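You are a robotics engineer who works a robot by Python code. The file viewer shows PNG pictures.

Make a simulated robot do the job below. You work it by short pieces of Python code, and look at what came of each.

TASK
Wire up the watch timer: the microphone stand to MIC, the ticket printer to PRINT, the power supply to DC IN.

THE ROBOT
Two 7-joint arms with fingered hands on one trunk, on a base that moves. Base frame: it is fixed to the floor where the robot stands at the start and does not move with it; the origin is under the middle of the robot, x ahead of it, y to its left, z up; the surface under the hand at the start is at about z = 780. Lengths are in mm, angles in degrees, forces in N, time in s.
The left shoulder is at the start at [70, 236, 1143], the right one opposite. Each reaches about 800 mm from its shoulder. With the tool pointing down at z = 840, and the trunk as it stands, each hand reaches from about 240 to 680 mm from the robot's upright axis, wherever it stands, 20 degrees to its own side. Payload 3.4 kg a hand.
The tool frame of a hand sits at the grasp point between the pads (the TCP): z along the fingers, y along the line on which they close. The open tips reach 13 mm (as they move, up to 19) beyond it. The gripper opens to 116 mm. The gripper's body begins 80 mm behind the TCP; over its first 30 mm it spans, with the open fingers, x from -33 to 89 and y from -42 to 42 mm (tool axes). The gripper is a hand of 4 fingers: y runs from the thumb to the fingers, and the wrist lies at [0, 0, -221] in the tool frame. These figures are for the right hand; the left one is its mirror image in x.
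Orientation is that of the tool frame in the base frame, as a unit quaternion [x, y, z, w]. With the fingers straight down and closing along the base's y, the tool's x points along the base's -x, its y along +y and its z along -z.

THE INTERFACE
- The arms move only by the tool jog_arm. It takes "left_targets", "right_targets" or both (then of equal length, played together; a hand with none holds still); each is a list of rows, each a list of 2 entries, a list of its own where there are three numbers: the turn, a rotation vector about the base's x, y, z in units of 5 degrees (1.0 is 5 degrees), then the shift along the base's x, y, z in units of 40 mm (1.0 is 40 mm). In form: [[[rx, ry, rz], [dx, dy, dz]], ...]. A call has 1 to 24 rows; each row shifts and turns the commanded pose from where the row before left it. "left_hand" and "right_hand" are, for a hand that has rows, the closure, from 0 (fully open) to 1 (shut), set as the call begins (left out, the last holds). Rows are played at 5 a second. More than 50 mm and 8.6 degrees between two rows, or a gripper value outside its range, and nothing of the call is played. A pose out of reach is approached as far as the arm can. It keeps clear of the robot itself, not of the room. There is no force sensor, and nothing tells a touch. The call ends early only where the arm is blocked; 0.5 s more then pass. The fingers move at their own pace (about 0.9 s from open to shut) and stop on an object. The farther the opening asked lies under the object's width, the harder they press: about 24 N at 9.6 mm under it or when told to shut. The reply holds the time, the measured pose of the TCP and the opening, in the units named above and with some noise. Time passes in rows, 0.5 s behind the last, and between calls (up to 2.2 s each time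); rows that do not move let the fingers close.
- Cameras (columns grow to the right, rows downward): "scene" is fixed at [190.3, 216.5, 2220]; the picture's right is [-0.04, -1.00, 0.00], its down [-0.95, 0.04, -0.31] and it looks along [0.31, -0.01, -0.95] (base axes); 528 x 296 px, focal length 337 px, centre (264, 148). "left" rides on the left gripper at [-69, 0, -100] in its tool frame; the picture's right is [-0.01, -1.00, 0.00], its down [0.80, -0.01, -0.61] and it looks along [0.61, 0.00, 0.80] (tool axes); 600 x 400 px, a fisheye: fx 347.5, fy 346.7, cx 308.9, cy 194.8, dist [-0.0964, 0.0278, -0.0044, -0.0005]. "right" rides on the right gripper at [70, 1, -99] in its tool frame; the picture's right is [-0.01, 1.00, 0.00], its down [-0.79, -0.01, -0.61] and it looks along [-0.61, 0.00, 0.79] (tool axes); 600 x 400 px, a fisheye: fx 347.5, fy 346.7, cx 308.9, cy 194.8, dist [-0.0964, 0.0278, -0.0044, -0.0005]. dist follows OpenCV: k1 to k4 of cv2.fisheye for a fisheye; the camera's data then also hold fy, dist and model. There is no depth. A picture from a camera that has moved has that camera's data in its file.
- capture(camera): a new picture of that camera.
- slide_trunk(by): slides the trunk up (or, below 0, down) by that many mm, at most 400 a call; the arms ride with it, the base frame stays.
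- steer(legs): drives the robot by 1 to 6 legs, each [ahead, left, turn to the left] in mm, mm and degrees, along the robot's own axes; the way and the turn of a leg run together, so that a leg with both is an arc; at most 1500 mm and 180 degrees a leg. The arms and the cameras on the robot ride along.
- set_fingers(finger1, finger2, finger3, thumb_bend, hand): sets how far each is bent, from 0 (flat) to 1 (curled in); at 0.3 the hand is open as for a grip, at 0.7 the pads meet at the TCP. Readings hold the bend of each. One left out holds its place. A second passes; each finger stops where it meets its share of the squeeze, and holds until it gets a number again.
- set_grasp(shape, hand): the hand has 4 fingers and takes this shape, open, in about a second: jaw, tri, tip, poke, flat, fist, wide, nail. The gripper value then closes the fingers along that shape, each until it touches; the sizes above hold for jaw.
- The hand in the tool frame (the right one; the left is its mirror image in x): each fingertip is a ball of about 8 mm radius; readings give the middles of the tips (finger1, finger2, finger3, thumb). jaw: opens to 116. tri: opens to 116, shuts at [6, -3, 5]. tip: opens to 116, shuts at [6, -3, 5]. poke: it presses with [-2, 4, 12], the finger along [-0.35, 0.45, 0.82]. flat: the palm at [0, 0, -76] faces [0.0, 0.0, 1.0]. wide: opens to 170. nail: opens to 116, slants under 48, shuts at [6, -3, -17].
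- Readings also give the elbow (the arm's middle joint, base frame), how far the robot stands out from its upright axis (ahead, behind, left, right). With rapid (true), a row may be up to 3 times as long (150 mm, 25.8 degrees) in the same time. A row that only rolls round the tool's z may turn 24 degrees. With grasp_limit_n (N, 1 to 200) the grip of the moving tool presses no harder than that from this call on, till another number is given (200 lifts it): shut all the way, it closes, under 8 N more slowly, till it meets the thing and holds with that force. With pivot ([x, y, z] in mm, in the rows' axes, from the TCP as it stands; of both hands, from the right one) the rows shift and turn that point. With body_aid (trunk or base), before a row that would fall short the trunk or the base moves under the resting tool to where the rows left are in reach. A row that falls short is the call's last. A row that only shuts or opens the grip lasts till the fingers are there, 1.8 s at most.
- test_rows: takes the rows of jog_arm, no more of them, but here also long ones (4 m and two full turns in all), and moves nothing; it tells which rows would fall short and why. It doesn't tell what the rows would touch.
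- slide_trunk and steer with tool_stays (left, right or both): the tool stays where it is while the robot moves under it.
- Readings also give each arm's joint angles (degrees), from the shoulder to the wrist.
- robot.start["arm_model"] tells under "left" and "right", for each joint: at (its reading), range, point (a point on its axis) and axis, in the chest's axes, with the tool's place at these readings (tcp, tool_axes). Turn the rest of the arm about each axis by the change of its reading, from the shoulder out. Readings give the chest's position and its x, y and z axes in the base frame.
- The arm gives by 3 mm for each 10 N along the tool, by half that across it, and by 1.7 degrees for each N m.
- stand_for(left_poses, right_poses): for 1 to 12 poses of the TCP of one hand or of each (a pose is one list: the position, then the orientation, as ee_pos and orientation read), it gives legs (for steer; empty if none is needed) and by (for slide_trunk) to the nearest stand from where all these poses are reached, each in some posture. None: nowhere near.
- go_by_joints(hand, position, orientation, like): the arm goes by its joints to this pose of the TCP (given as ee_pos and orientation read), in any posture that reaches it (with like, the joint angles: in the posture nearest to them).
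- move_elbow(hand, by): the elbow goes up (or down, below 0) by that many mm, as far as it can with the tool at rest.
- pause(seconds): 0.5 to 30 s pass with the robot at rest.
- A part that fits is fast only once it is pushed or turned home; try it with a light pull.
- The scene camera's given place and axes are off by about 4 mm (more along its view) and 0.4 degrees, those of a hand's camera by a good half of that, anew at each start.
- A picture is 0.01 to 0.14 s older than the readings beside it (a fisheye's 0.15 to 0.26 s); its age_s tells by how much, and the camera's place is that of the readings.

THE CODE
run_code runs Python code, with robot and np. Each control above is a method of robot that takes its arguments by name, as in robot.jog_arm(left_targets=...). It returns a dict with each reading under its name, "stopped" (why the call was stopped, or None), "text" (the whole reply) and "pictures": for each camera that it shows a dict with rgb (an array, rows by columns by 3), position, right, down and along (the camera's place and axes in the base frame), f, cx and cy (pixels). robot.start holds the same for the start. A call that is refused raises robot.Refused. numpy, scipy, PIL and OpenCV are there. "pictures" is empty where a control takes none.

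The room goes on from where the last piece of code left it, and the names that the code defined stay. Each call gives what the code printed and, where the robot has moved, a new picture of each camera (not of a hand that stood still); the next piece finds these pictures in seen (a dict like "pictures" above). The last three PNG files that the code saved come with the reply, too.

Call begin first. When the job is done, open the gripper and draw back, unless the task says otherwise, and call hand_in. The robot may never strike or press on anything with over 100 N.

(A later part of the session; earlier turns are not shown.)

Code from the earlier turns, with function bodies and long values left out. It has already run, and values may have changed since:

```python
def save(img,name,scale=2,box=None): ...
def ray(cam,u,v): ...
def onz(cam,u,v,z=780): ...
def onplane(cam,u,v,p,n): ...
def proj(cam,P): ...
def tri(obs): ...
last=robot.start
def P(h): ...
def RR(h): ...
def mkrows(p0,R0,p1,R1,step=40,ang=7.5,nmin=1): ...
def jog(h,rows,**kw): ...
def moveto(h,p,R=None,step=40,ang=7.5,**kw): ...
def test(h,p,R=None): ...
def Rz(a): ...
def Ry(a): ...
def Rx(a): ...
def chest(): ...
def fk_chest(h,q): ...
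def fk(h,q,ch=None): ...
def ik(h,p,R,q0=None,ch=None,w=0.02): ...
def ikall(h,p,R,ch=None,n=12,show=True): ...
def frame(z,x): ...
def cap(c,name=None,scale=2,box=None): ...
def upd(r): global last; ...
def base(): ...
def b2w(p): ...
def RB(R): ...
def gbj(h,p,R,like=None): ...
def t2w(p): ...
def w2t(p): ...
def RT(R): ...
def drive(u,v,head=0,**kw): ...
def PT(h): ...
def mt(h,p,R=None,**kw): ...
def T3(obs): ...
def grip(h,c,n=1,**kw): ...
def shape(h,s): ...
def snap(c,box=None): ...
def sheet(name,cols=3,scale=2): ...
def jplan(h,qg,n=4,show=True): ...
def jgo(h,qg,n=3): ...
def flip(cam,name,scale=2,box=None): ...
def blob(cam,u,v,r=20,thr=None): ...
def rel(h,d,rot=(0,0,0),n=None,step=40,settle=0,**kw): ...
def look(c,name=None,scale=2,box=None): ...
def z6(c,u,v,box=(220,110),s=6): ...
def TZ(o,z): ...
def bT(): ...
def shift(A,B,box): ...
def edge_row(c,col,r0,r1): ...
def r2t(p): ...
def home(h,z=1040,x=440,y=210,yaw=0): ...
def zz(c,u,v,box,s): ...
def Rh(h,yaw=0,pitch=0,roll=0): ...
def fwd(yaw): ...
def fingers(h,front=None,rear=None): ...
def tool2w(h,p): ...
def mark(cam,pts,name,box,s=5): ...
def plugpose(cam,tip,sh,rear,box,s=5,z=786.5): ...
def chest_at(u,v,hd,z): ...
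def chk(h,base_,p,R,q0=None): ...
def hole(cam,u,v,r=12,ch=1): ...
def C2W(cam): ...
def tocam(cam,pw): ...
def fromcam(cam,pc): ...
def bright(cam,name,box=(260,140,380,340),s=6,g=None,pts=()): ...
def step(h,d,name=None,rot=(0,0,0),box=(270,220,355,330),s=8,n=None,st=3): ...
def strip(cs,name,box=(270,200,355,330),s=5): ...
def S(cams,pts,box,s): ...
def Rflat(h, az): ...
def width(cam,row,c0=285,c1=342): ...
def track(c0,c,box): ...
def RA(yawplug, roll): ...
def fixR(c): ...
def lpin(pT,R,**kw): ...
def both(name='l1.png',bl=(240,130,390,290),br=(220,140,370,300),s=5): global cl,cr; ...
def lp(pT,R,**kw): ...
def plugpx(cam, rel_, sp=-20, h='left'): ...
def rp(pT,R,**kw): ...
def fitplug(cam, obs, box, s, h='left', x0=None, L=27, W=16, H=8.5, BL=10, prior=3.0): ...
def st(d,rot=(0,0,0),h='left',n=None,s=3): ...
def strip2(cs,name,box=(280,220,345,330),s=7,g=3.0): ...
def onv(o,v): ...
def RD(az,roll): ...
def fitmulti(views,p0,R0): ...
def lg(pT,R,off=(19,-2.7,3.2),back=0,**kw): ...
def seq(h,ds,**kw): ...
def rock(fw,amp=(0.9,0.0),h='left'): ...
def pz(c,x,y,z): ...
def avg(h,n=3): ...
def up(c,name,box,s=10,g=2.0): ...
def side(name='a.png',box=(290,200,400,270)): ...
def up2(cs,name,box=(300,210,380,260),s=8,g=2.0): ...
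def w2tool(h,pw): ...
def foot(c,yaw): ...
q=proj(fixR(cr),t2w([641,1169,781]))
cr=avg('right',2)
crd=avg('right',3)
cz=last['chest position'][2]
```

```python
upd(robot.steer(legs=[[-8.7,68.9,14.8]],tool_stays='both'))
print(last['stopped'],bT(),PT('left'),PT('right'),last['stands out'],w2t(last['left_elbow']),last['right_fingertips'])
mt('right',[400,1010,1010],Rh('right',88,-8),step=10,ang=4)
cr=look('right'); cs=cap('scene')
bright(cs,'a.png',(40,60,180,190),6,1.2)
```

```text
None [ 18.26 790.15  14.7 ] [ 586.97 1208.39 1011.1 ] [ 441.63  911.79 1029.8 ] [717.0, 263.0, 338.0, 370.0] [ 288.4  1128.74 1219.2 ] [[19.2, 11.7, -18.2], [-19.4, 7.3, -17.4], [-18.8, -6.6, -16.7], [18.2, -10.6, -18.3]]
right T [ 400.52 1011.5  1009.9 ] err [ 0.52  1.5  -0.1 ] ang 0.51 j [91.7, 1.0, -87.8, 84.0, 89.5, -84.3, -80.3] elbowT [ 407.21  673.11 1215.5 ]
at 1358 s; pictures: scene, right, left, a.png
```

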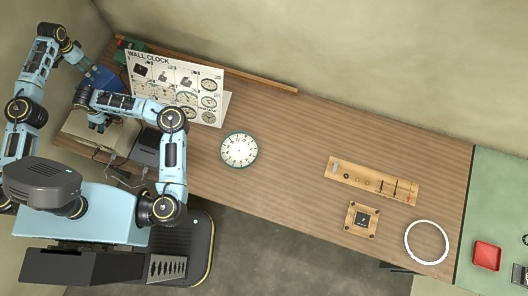

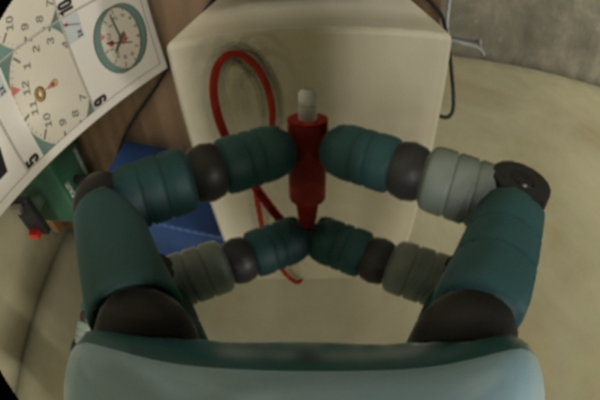

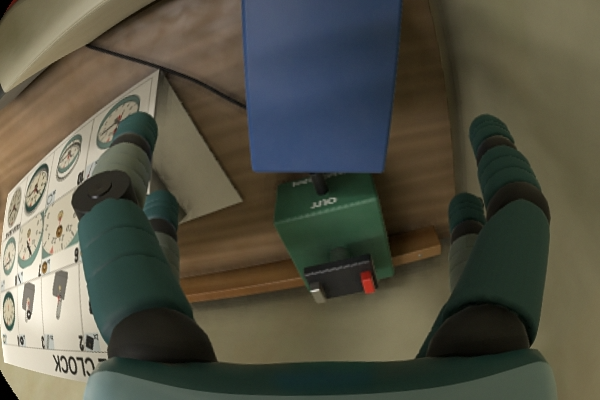

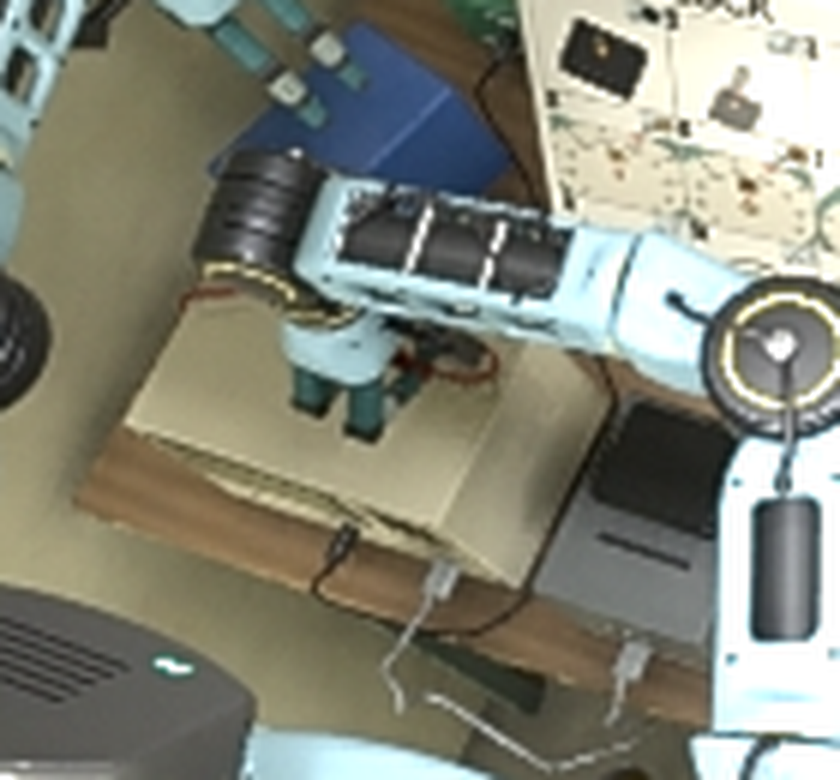

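```python
mt('right',[382,1062,945],Rh('right',88,-6),step=8,ang=3)
cr=look('right'); cs=cap('scene')
bright(cs,'a.png',(40,60,180,190),6,1.2)
print(last['right_fingertips'])
```

```text
right T [ 381.41 1062.64  943.5 ] err [-0.59  0.64 -1.5 ] ang 0.54 j [85.8, -13.3, -93.7, 66.8, 86.4, -80.1, -82.5] elbowT [ 375.3   735.26 1189.4 ]
[[19.2, 11.7, -18.2], [-19.4, 7.3, -17.4], [-18.8, -6.6, -16.7], [18.2, -10.6, -18.3]]
at 1361 s; pictures: scene, right, a.png
```

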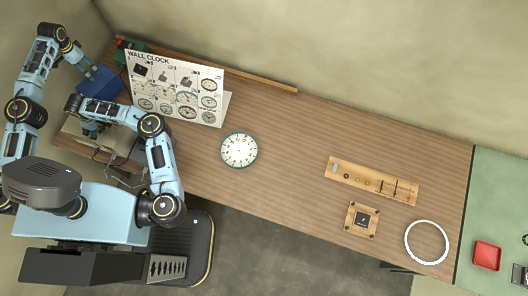

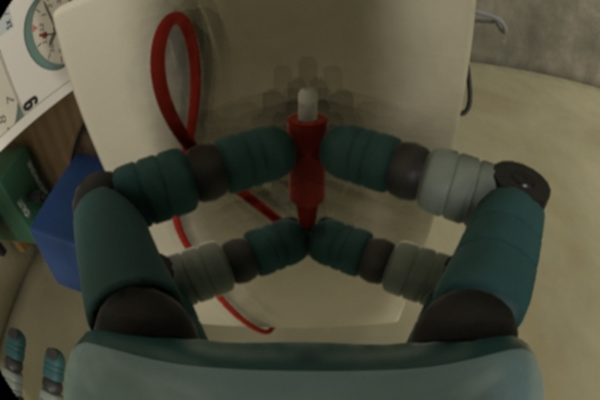

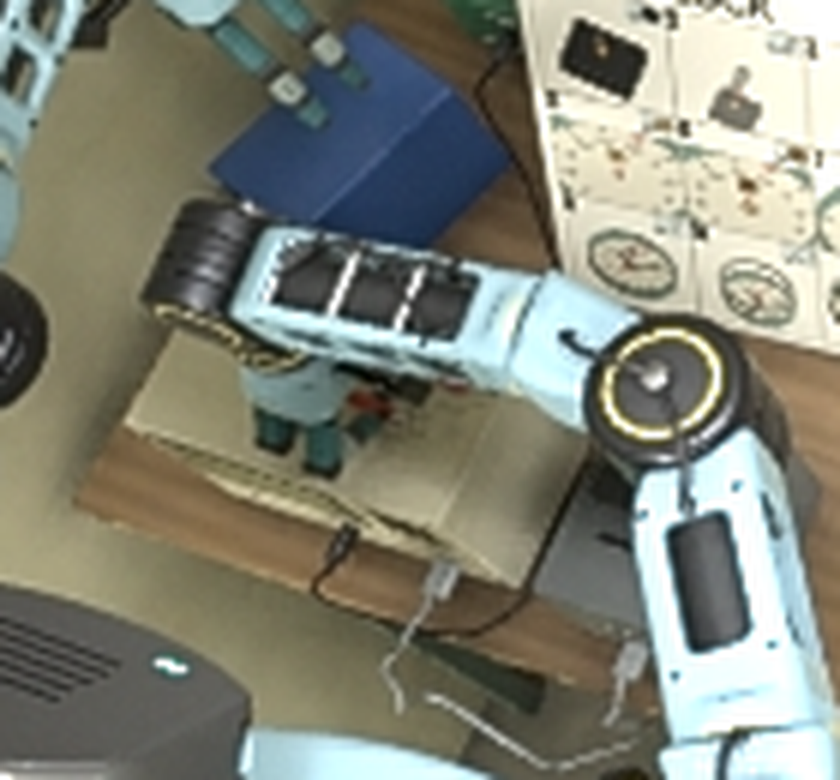

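```python
print(robot.start['arm_model']['left']['range'])
mt('right',[388,1068,932],Rh('right',88,-5),step=6,ang=3)
for i in range(3):
    rel('right',[0,-1.5,-2.5],step=4); print(PT('right'),last['right_fingertips'])
cr=look('right')
```

```text
[[-66.0, 170.0], [-23.0, 147.0], [-147.0, 147.0], [2.0, 144.0], [-164.0, 164.0], [-115.0, 115.0], [-172.0, 172.0]]
right T [ 387.82 1067.19  931.3 ] err [-0.18 -0.81 -0.7 ] ang 0.26 j [84.5, -15.5, -94.3, 62.1, 86.1, -79.8, -85.7] elbowT [ 367.02  740.8  1182.9 ]
[ 387.01 1066.78  929.9 ] [[19.2, 11.7, -18.2], [-19.4, 7.3, -17.4], [-18.8, -6.6, -16.7], [18.2, -10.6, -18.3]]
[ 387.37 1064.67  927.3 ] [[19.2, 11.7, -18.2], [-19.4, 7.3, -17.4], [-18.8, -6.6, -16.7], [18.2, -10.6, -18.3]]
[ 387.13 1063.62  925.7 ] [[19.2, 11.7, -18.2], [-19.4, 7.3, -17.4], [-18.8, -6.6, -16.7], [17.7, -11.3, -18.6]]
at 1364 s; pictures: scene, right
```

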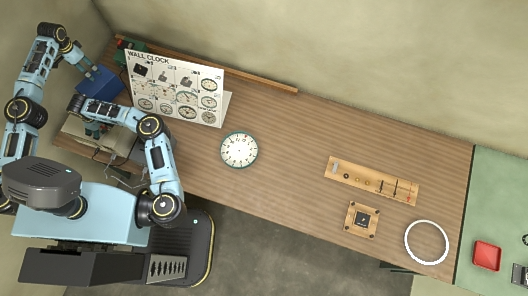

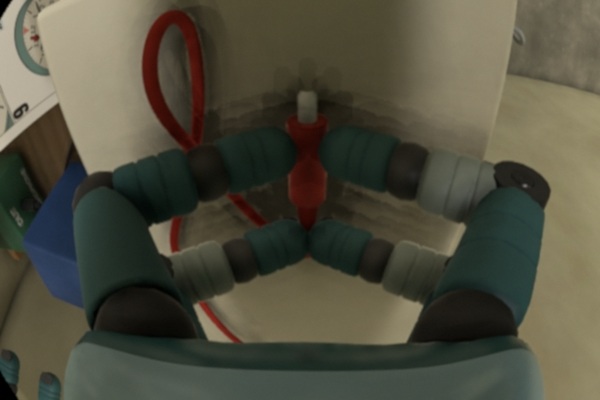

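```python
rel('right',[0,0,-2.5],step=4); print(PT('right'),last['right_fingertips'])
c_a=cap('right')
grip('right',0.88,2)
c_b=look('right')
grip('right',0.78,2)
c_c=look('right')
strip2([c_a,c_b,c_c],'a.png',(240,70,380,260),3,2.0)
print(PT('right'))
```

```text
[ 386.95 1062.38  924.2 ] [[19.2, 11.7, -19.4], [-19.4, 7.3, -17.4], [-18.8, -6.6, -16.7], [17.7, -10.2, -18.5]]
right nail c 0.88 gap 14.2 tips [[19.3, 15.3, -18.1], [-18.6, 15.0, -17.4], [-19.5, -15.2, -17.3], [18.4, -15.5, -17.7]] bend [0.71, 0.71, 0.71, 0.48]
right nail c 0.78 gap 23.3 tips [[18.6, 17.8, -19.4], [-19.0, 15.9, -18.9], [-19.4, -15.9, -19.0], [17.9, -19.7, -19.1]] bend [0.68, 0.71, 0.7, 0.48]
[ 388.07 1061.4   923.6 ]
at 1368 s; pictures: scene, right, a.png
```

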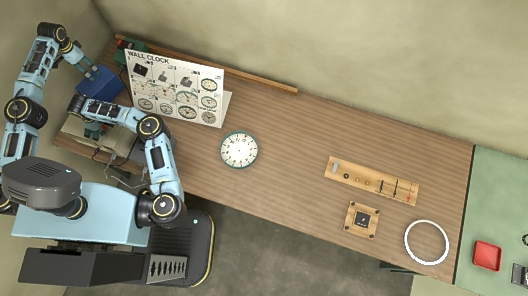

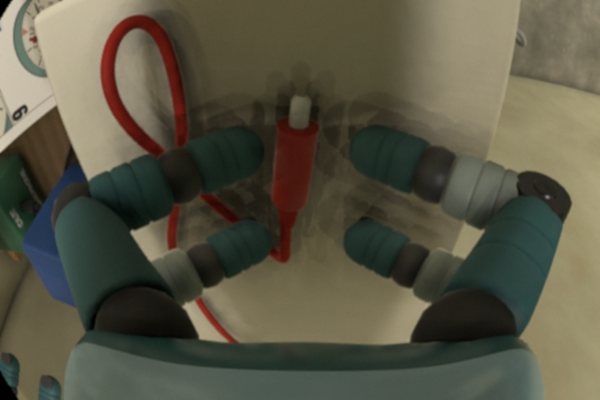

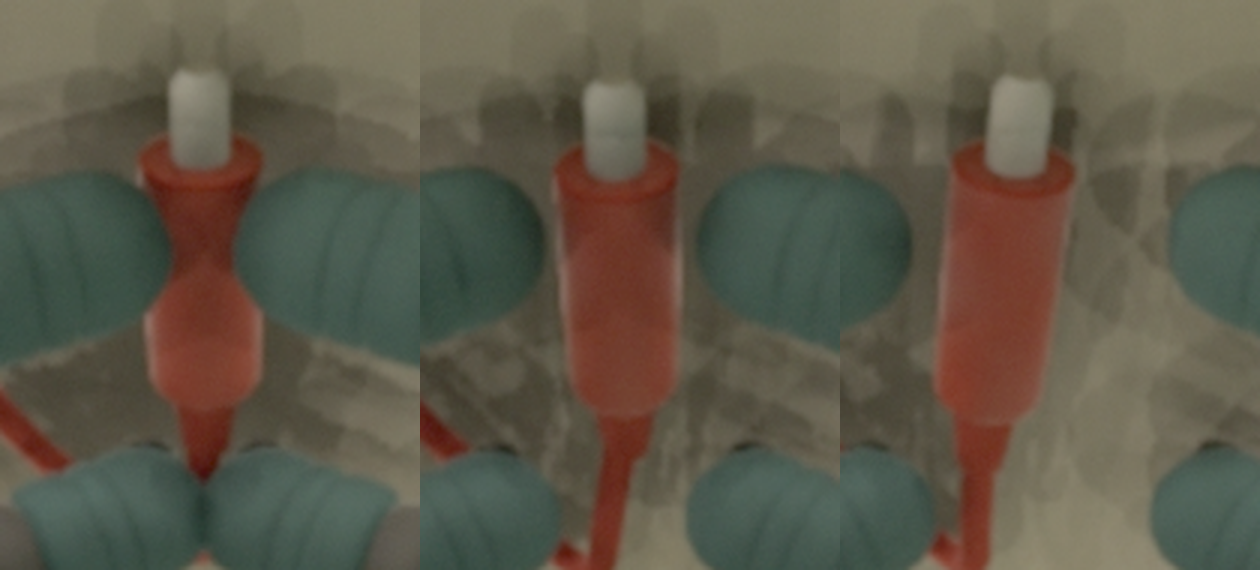

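```python
rel('right',[0,0,8],step=2.5)
c_d=look('right')
rel('right',[0,0,30],step=8)
c_e=look('right')
shape('right','jaw')
mt('right',[390,1010,1010],Rh('right',88,-5),step=15)
cr=look('right')
strip2([c_c,c_d,c_e],'a.png',(160,0,380,300),2,2.0)
```

```text
right jaw gap 113.1 tips [[19.5, 63.2, 4.3], [-19.0, 62.2, 4.9], [-19.1, -62.4, 4.8], [18.6, -63.8, 4.5]]
right T [ 389.02 1010.27 1010.2 ] err [-0.98  0.27  0.2 ] ang 0.52 j [91.1, -1.6, -87.7, 82.4, 89.8, -87.1, -79.1] elbowT [ 403.93  683.53 1222.4 ]
at 1375 s; pictures: scene, right, a.png
```

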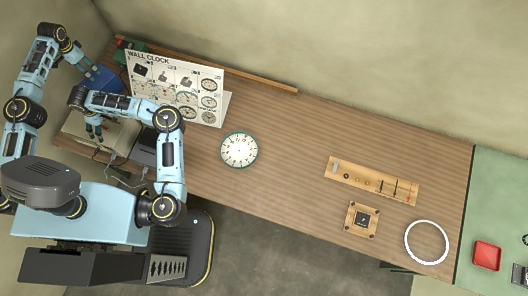

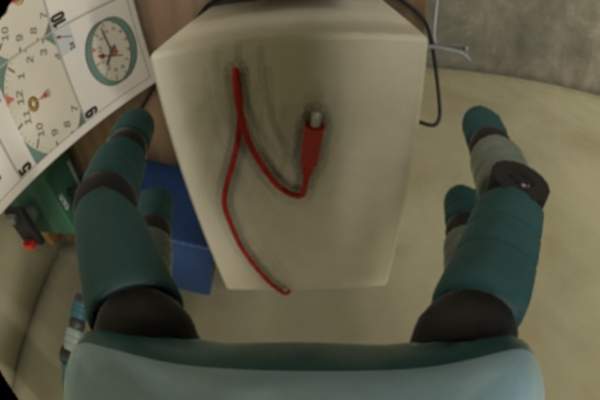

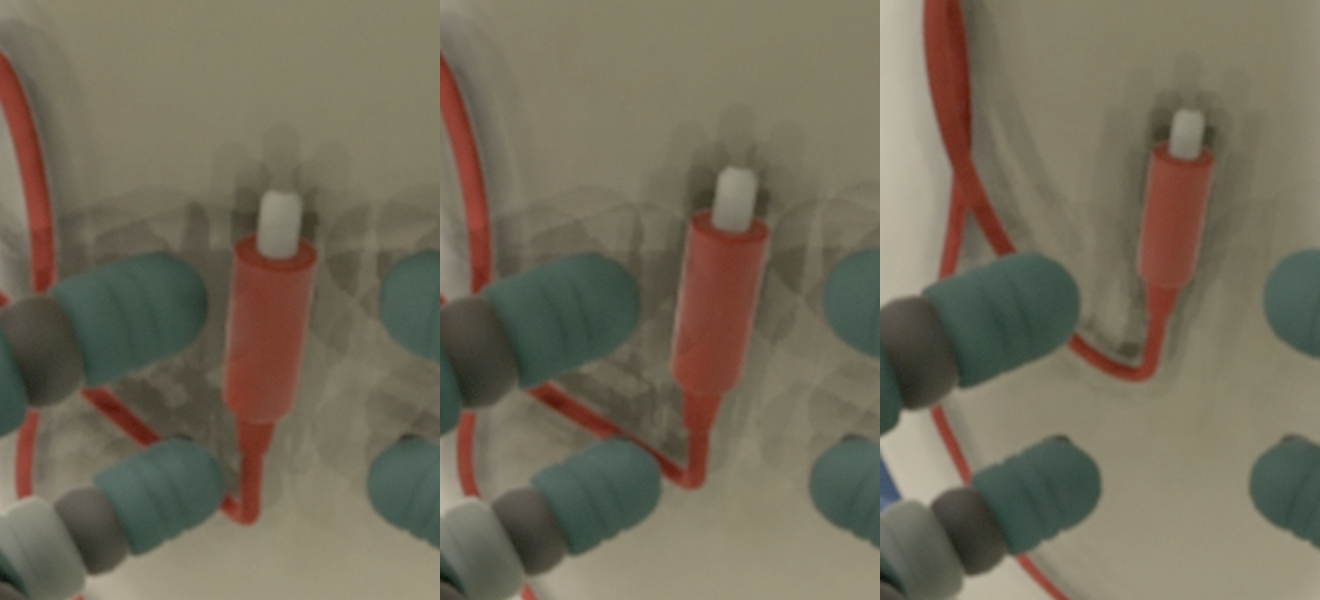

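```python
crT=cr
for nm,px in [('tip',(317,114)),('sh',(315.5,128)),('rear',(309,165)),('kink',(302,195))]: print(nm,pz(fixR(cr),*px,934))
ql=np.array(last['left_joint angles']); print(ql)
for b in [(-180,740,0),(-220,750,0),(-250,760,0),(-200,800,-15)]:
    chk('left',(*b,1190),(386,1072,939),Rh('left',-100),ql)
    chk('left',(*b,1190),(262,1183,826),Rh('left',0),ql)
    chk('left',(*b,1190),(240,1200,980),Rh('left',0),ql)
```

```text
tip [ 383.46 1031.22  934.  ]
sh [ 384.67 1040.63  934.  ]
rear [ 389.76 1067.7   934.  ]
kink [ 395.7  1092.93  934.  ]
[  92.    12.6  -89.1   19.7   89.2  -91.8 -115.8]
left (-180, 740, 0, 1190) (386, 1072, 939) q [  87.   47.  -91.   69.   89.  -86. -168.] err 0.0 mg 4 elbow [  94. 1158. 1179.]
left (-180, 740, 0, 1190) (262, 1183, 826) q [ 53.  74. -70.  89.  80. -74. -75.] err 0.0 mg 41 elbow [ -26. 1232. 1136.]
left (-180, 740, 0, 1190) (240, 1200, 980) q [ 76.  85. -74.  99.  89. -93. -76.] err 0.0 mg 22 elbow [ -61. 1247. 1186.]
left (-220, 750, 0, 1190) (386, 1072, 939) q [  88.   37.  -93.   54.   90.  -85. -172.] err 5.1 mg 0 elbow [  82. 1129. 1181.]
left (-220, 750, 0, 1190) (262, 1183, 826) q [ 60.  66. -75.  80.  80. -76. -76.] err 0.0 mg 39 elbow [ -29. 1224. 1128.]
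left (-220, 750, 0, 1190) (240, 1200, 980) q [ 88.  76. -85.  91.  89. -92. -76.] err 0.0 mg 23 elbow [ -61. 1246. 1189.]
left (-250, 760, 0, 1190) (386, 1072, 939) q [  88.   31.  -94.   46.   90.  -83. -172.] err 15.9 mg 0 elbow [  66. 1113. 1182.]
left (-250, 760, 0, 1190) (262, 1183, 826) q [ 64.  59. -77.  71.  80. -76. -78.] err 0.0 mg 39 elbow [ -31. 1216. 1123.]
left (-250, 760, 0, 1190) (240, 1200, 980) q [ 91.  70. -89.  83.  90. -92. -76.] err 0.0 mg 23 elbow [ -62. 1244. 1192.]
left (-200, 800, -15, 1190) (386, 1072, 939) q [  84.   67.  -88.   85.   88.  -87. -157.] err 0.0 mg 15 elbow [ 115. 1211. 1178.]
left (-200, 800, -15, 1190) (262, 1183, 826) q [ 22.  95. -52. 103.  88. -60. -64.] err 0.0 mg 41 elbow [  13. 1272. 1198.]
left (-200, 800, -15, 1190) (240, 1200, 980) q [ 48. 111. -56. 113. 101. -79. -70.] err 0.0 mg 31 elbow [ -50. 1278. 1252.]
at 1375 s; pictures: none, as the robot has not moved
```

```python
for b in [(-150,740,-12),(-170,735,-12)]:
    chk('left',(*b,1190),(386,1072,939),Rh('left',-100),ql)
    chk('left',(*b,1190),(262,1183,826),Rh('left',0),ql)
mt('right',[400,850,1060],Rh('right',70),step=25)
mt('right',[440,680,1060],Rh('right',20),step=30)
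mt('left',[490,1160,1060],Rh('left',-20),step=20)
print(last['stands out'],w2t(last['left_elbow']))
drive(-150,740,-12)
print(bT(),PT('left'),PT('right'),w2t(last['left_elbow']))
```

```text
left (-150, 740, -12, 1190) (386, 1072, 939) q [  79.   77.  -82.   94.   87.  -87. -161.] err 0.0 mg 11 elbow [ 107. 1193. 1176.]
left (-150, 740, -12, 1190) (262, 1183, 826) q [ 28. 102. -64. 105.  93. -54. -73.] err 0.0 mg 39 elbow [  17. 1226. 1224.]
left (-170, 735, -12, 1190) (386, 1072, 939) q [  81.   73.  -85.   87.   88.  -87. -164.] err 0.0 mg 8 elbow [ 101. 1179. 1177.]
left (-170, 735, -12, 1190) (262, 1183, 826) q [ 25.  99. -58. 100.  93. -57. -75.] err 0.0 mg 44 elbow [   8. 1220. 1212.]
right T [ 400.98  848.86 1061.  ] err [ 0.98 -1.14  1.  ] ang 0.46 j [96.0, 27.5, -83.8, 111.9, 98.0, -96.5, -60.5] elbowT [ 417.57  548.06 1244.3 ]
right T [ 439.14  683.08 1060.7 ] err [-0.86  3.08  0.7 ] ang 0.41 j [94.9, 63.6, -82.0, 126.6, 99.2, -98.3, -31.2] elbowT [ 347.7   393.17 1230.8 ]
left T [ 489.37 1160.8  1060.  ] err [-0.63  0.8   0.  ] ang 0.23 j [95.9, 42.6, -85.1, 80.0, 92.5, -99.3, -86.8] elbowT [ 196.91 1251.93 1233.1 ]
[612.0, 263.0, 467.0, 532.0] [ 196.91 1251.93 1233.1 ]
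base T [-153.13  737.37    0.  ] -12.199999999999996 stands out [613.0, 263.0, 467.0, 531.0]
[-153.13  737.37  -12.2 ] [ 431.66  858.47 1059.4 ] [ 171.94  452.64 1059.6 ] [ 208.94 1070.99 1234.8 ]
at 1387 s; pictures: scene, right, left
```

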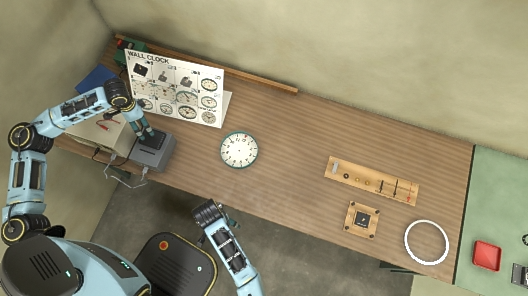

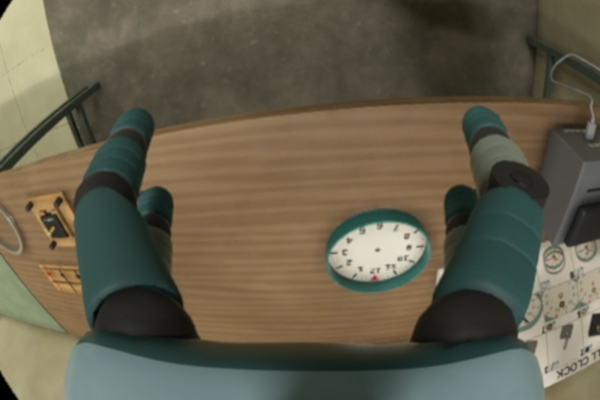

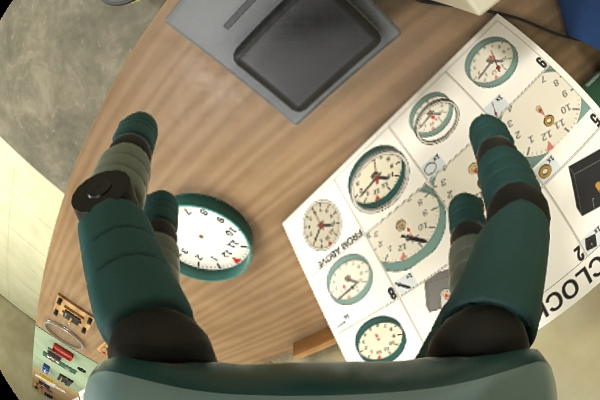

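```python
RB=Rh('left',-100)
fingers('left',0.58,0.2)
mt('left',[400,1000,1050],Rh('left',-80),step=25)
mt('left',[390,1080,1000],RB,step=20)
cl=look('left')
print(w2t(last['left_elbow']))
```

```text
left tips [[-19.0, 75.2, 1.2], [18.4, 38.7, 9.1], [18.6, -38.3, 9.0], [-19.2, -74.5, 1.1]] bend [0.21, 0.48, 0.48, 0.18] gap 134.6
left T [ 400.92 1001.07 1051.7 ] err [0.92 1.07 1.7 ] ang 0.28 j [92.9, 66.7, -81.9, 92.0, 91.6, -100.5, -132.7] elbowT [ 140.83 1161.52 1217.2 ]
left T [ 389.48 1080.1   998.4 ] err [-0.52  0.1  -1.6 ] ang 0.36 j [86.3, 77.4, -83.1, 92.2, 89.3, -93.1, -163.1] elbowT [ 100.77 1189.94 1203.4 ]
[ 100.77 1189.94 1203.4 ]
at 1392 s; pictures: scene, left
```

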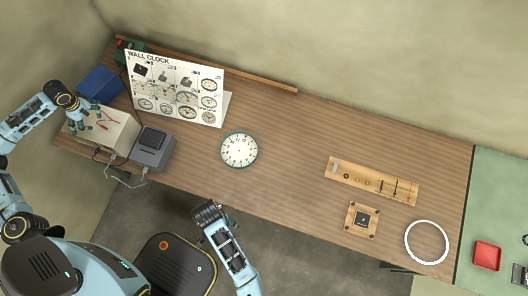

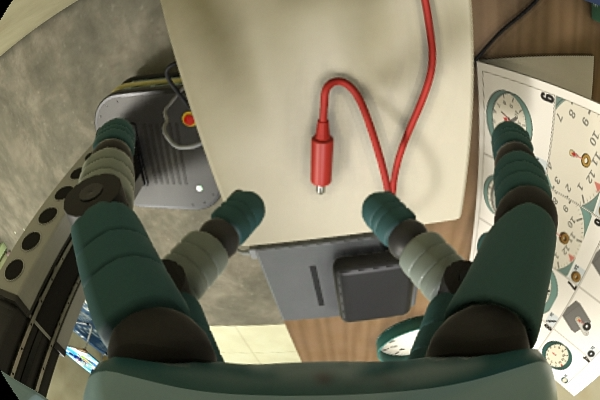

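```python
clT=cl
bright(cl,'a.png',(290,100,400,210),8,pts=())
for z in (932,934,936):
    print(z,[w2tool('left',onz(cl,*px,z)).round(1).tolist() for px in [(320.3,191),(321.3,180),(322.8,141)]])
print(T3([(fixR(crT),317,114),(cl,320.3,191)]),T3([(fixR(crT),302,195),(cl,330,83)]))
```

```text
932 [[53.7, -9.0, 66.4], [45.7, -9.4, 66.4], [19.8, -9.4, 66.5]]
934 [[52.2, -8.9, 64.4], [44.3, -9.2, 64.4], [18.7, -9.3, 64.5]]
936 [[50.8, -8.8, 62.4], [42.9, -9.1, 62.4], [17.6, -9.2, 62.5]]
(array([ 386.28, 1029.48,  936.75]), [2.8, 2.8]) (array([ 399.48, 1092.99,  933.84]), [3.8, 3.8])
at 1392 s; pictures: a.png
```

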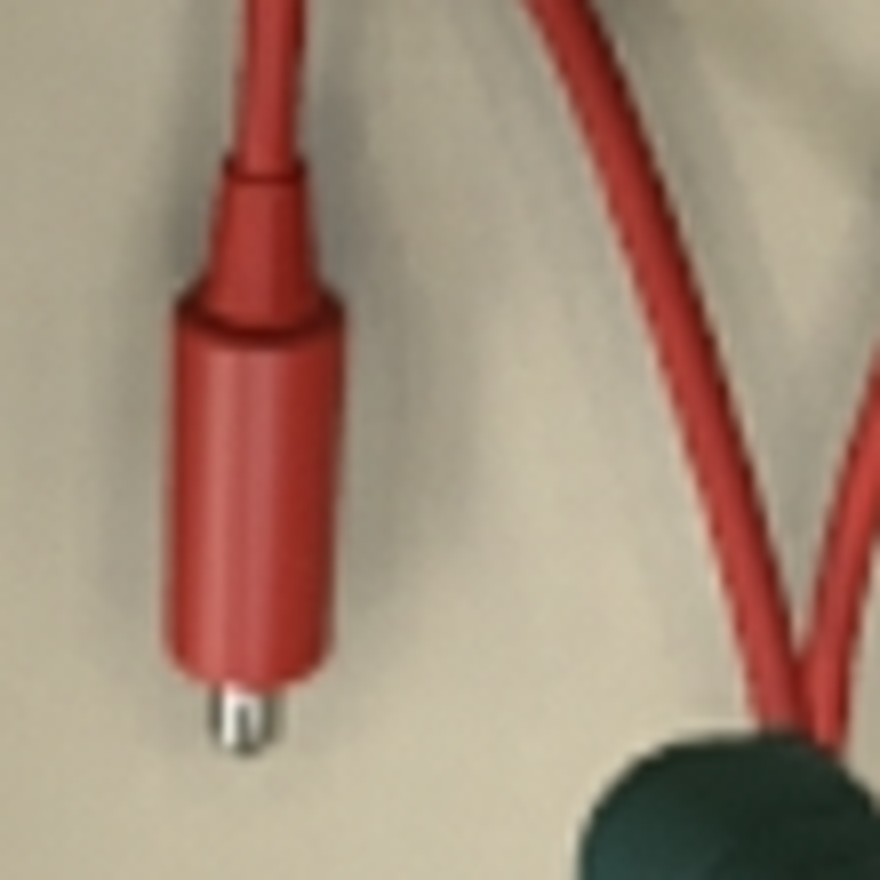

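```python
fingers('left',0.625,None)
d=w2t(RR('left').apply([4.7,-6.6,0])); d[2]=-36
rel('left',d,step=12)
cl=look('left')
bright(cl,'a.png',(270,120,380,260),6)
print(PT('left'))
```

```text
left tips [[-19.0, 75.2, 1.2], [19.2, 19.6, 5.3], [18.6, -20.6, 4.5], [-19.2, -74.5, 1.1]] bend [0.21, 0.62, 0.62, 0.18] gap 134.7
[ 394.82 1075.27  962.3 ]
at 1395 s; pictures: scene, left, a.png
```

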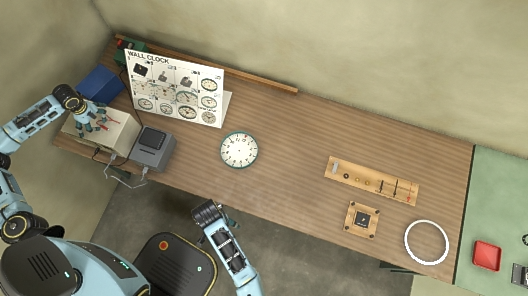

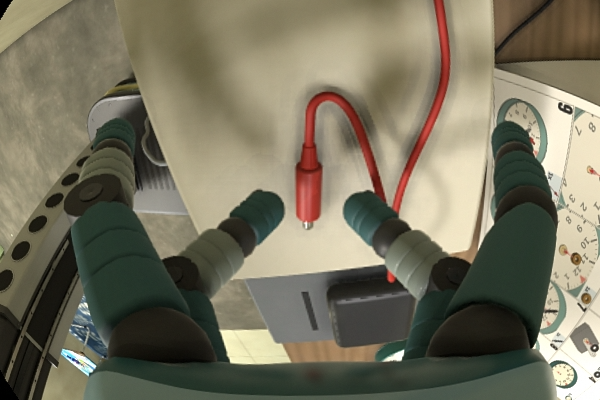

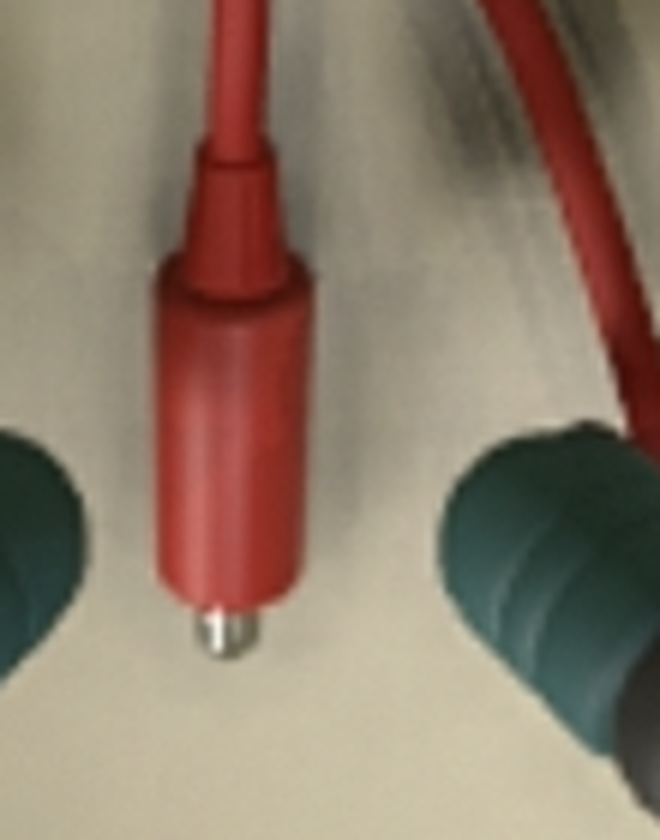

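```python
X,e=T3([(clT,322.8,139.4),(cl,309.2,167.3)]); print(X,e)
t=w2tool('left',onz(cl,309.2,167.3,935)); print(t)
d=w2t(RR('left').apply([t[0]+6.5-19,t[1]+2.3,0])); d[2]=-13; print(d)
rel('left',d,step=6); print(PT('left'))
for i in range(3):
    rel('left',[0,0,-2.7],step=4); print(PT('left'),last['left_fingertips'][1:3])
cl=look('left')
bright(cl,'a.png',(270,140,380,280),6)
```

```text
[ 394.09 1061.29  932.59] [1.1, 1.1]
[11.79 -0.65 27.29]
[ -1.51   0.98 -13.  ]
[ 394.2  1074.07  949.  ]
[ 392.12 1076.49  946.5 ] [[19.2, 19.6, 5.3], [18.6, -20.6, 4.5]]
[ 393.6  1075.66  943.9 ] [[19.2, 19.6, 5.3], [18.6, -20.6, 4.5]]
[ 393.51 1075.63  943.6 ] [[19.2, 19.6, 5.3], [18.6, -20.6, 4.5]]
at 1398 s; pictures: scene, left, a.png
```

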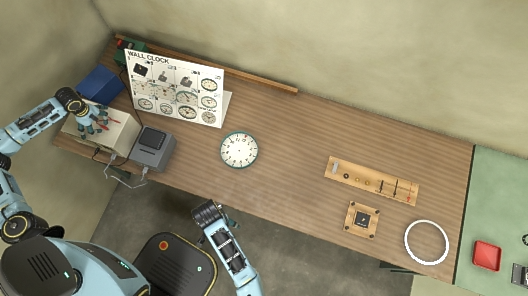

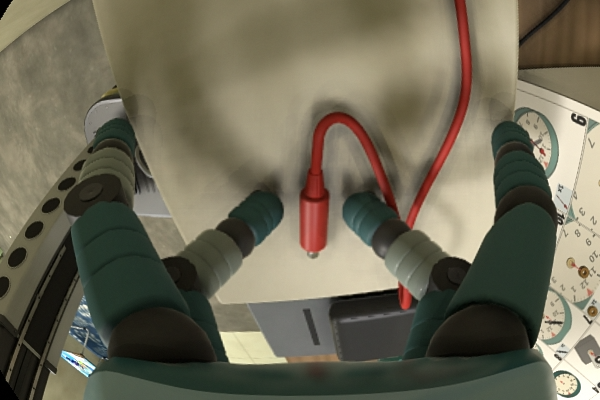

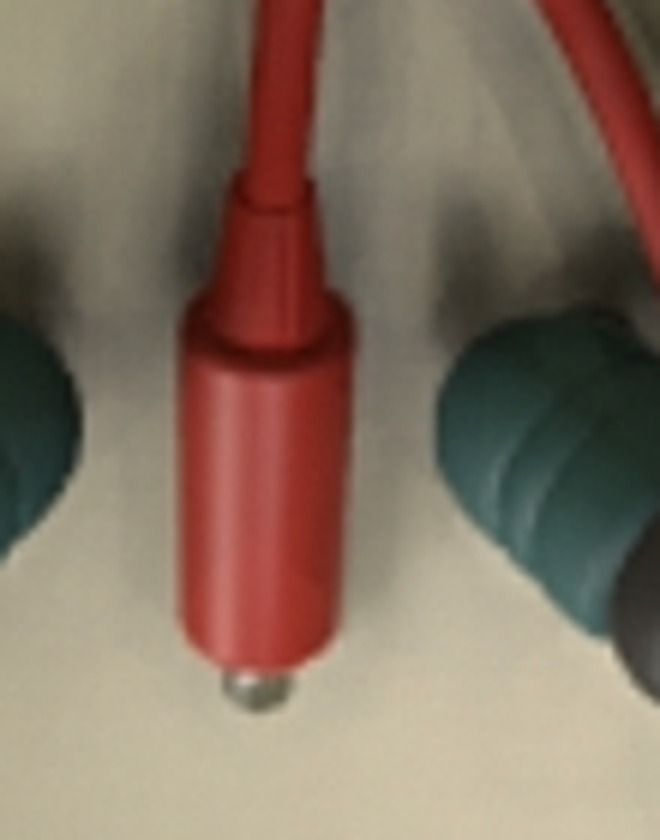

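```python
rel('left',[0,0,-1.2],step=4); print(PT('left'),last['left_fingertips'][1:3])
fingers('left',0.665,None)
c_a=cap('left')
fingers('left',0.693,None)
c_b=cap('left')
print(PT('left'))
strip2([cl,c_a,c_b],'a.png',(280,160,350,270),6,1.6)
```

```text
[ 393.31 1074.17  943.9 ] [[20.0, 19.8, 4.9], [18.6, -18.8, 5.6]]
left tips [[-19.0, 75.2, 1.2], [18.7, 15.9, 6.4], [18.5, -14.2, 5.5], [-19.2, -74.5, 1.1]] bend [0.21, 0.65, 0.65, 0.18] gap 134.7
left tips [[-19.0, 75.2, 1.2], [19.1, 13.5, 6.4], [18.5, -11.1, 5.3], [-19.2, -74.5, 1.1]] bend [0.21, 0.66, 0.68, 0.18] gap 134.7
[ 394.54 1074.31  945.9 ]
at 1401 s; pictures: scene, a.png
```

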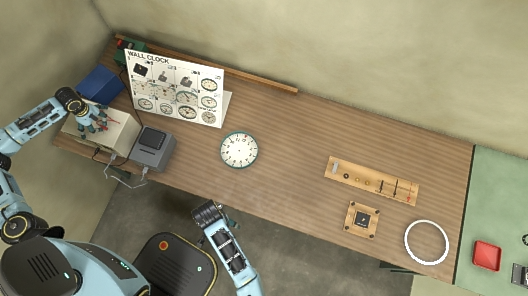

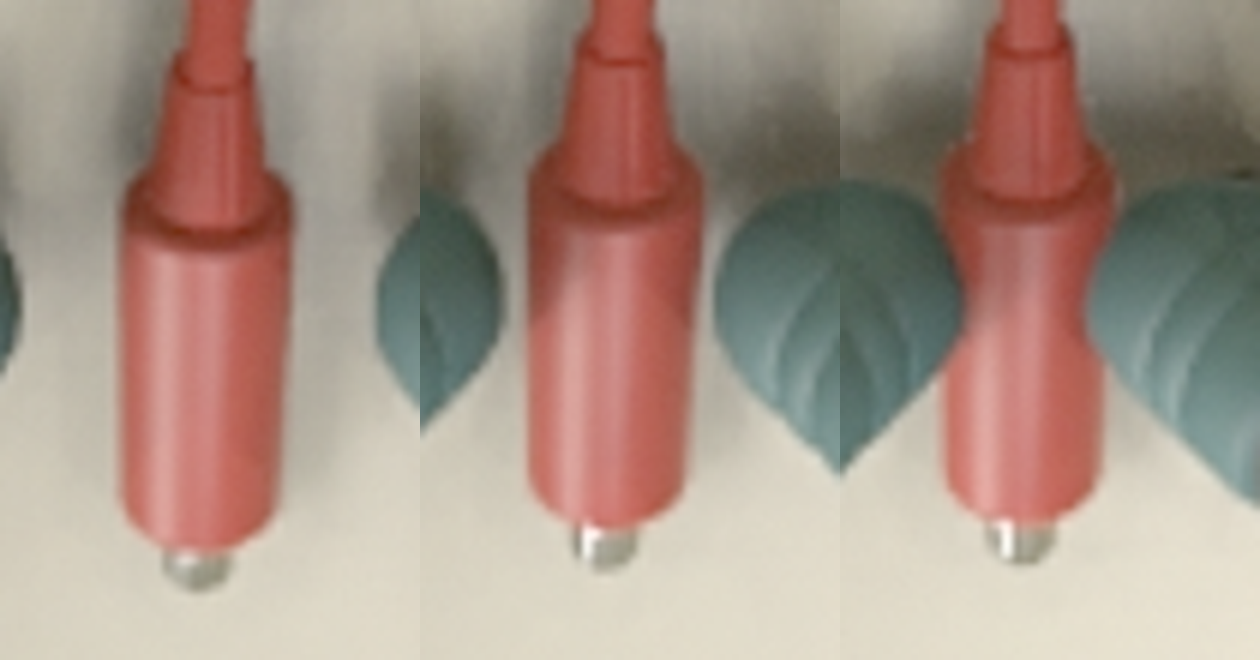

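```python
rel('left',[0,0,16],step=4)
c_c=look('left'); print(PT('left'),last['left_fingertips'][1:3])
rel('left',[0,0,40],step=8)
c_d=look('left'); print(PT('left'),last['left_fingertips'][1:3])
strip2([c_b,c_c,c_d],'a.png',(280,160,350,270),6,1.6)
```

```text
[ 392.3  1075.71  955.9 ] [[18.9, 15.2, 8.3], [19.0, -15.4, 8.6]]
[ 392.62 1075.72  996.4 ] [[18.9, 15.2, 8.3], [19.0, -15.4, 8.6]]
at 1404 s; pictures: scene, left, a.png
```

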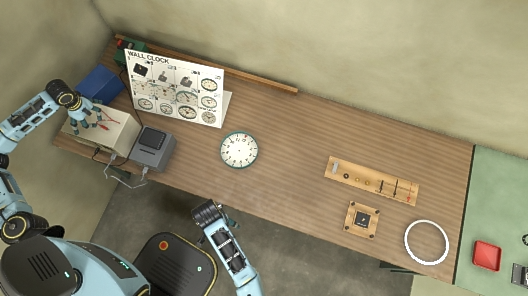

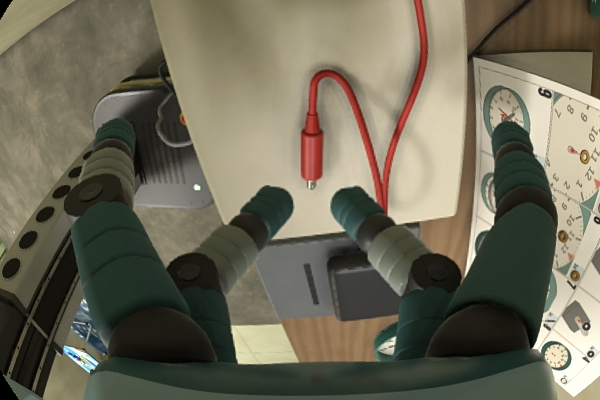

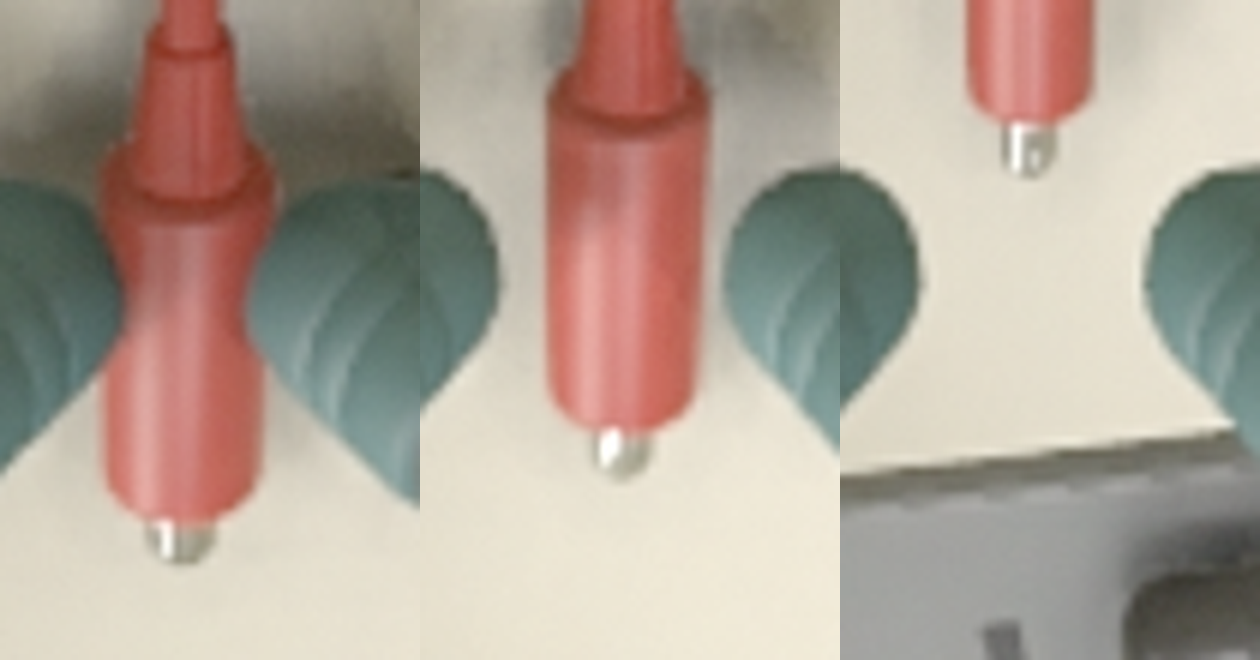

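```python
fingers('left',0.63,None)
mt('left',[393,1075.5,960],RB,step=12)
cl=look('left')
bright(cl,'a.png',(270,120,380,260),6)
```

```text
left tips [[-19.0, 75.2, 1.2], [18.9, 18.3, 5.1], [19.1, -18.5, 5.0], [-19.2, -74.5, 1.1]] bend [0.21, 0.63, 0.63, 0.18] gap 134.7
left T [ 393.48 1074.87  961.5 ] err [ 0.48 -0.63  1.5 ] ang 0.31 j [81.7, 75.7, -84.6, 90.9, 87.7, -87.5, -162.9] elbowT [ 107.94 1189.64 1195.3 ]
at 1407 s; pictures: scene, left, a.png
```

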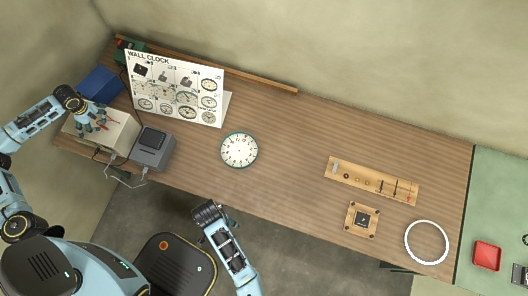

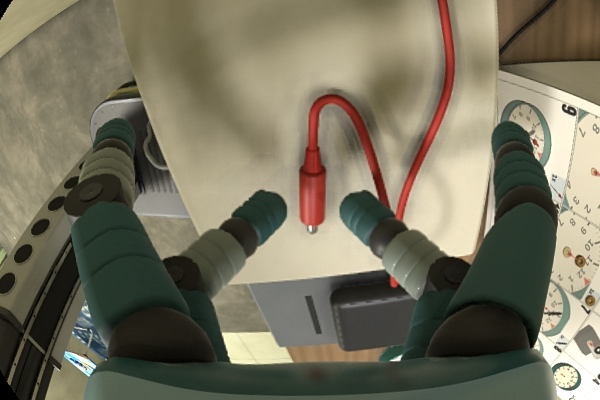

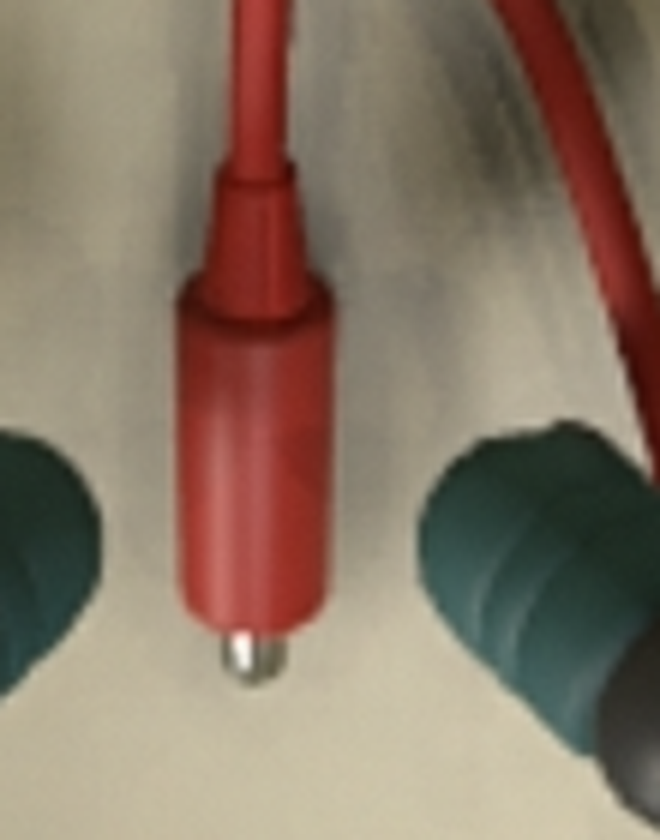

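```python
rel('left',[0,0,-14],step=6); print(PT('left'))
rel('left',[0,0,-4],step=4); print(PT('left'),last['left_fingertips'][1:3])
fingers('left',0.665,None); print(PT('left'))
fingers('left',0.693,None); print(PT('left'))
c_b=cap('left')
rel('left',[0,0,3],step=3); print(PT('left'),last['left_fingertips'][1:3])
c_c=cap('left')
strip2([c_b,c_c],'a.png',(280,160,350,270),6,1.6)
```

```text
[ 392.41 1073.72  946.9 ]
[ 393.15 1073.46  943.9 ] [[18.9, 18.3, 5.1], [19.1, -17.9, 3.6]]
left tips [[-19.0, 75.2, 1.2], [19.2, 15.5, 2.6], [18.7, -17.1, 3.7], [-19.2, -74.5, 1.1]] bend [0.21, 0.65, 0.64, 0.18] gap 134.7
[ 391.79 1075.09  942.9 ]
left tips [[-19.0, 75.2, 1.2], [19.1, 14.5, 5.4], [19.3, -9.3, 4.4], [-19.2, -74.5, 1.1]] bend [0.21, 0.66, 0.69, 0.18] gap 134.7
[ 392.03 1073.04  945.3 ]
[ 392.39 1073.5   945.4 ] [[19.6, 11.5, 4.9], [18.9, -10.7, 4.8]]
at 1413 s; pictures: scene, left, a.png
```

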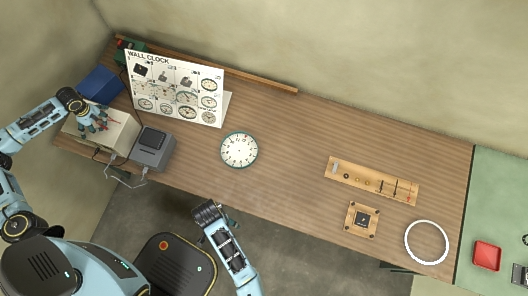

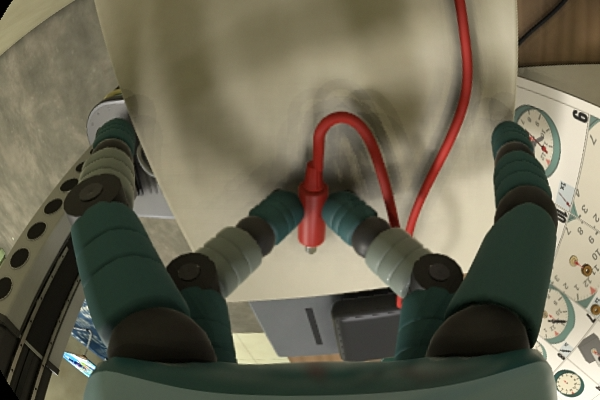

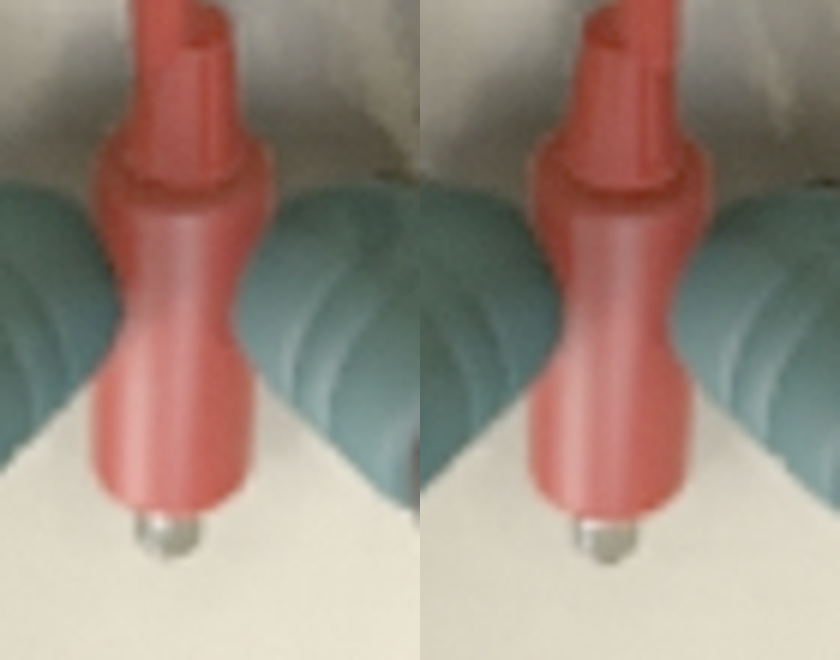

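```python
rel('left',[0,0,14],step=4)
c_d=look('left'); print(PT('left'),last['left_fingertips'][1:3])
rel('left',[0,0,40],step=8)
c_e=look('left'); print(PT('left'),last['left_fingertips'][1:3])
strip2([c_c,c_d,c_e],'a.png',(280,160,350,270),6,1.6)
```

```text
[ 392.14 1074.15  959.4 ] [[19.6, 11.5, 4.9], [18.9, -10.7, 4.8]]
[ 393.4  1072.81  999.7 ] [[19.6, 11.5, 4.9], [18.9, -10.7, 4.8]]
at 1416 s; pictures: scene, left, a.png
```

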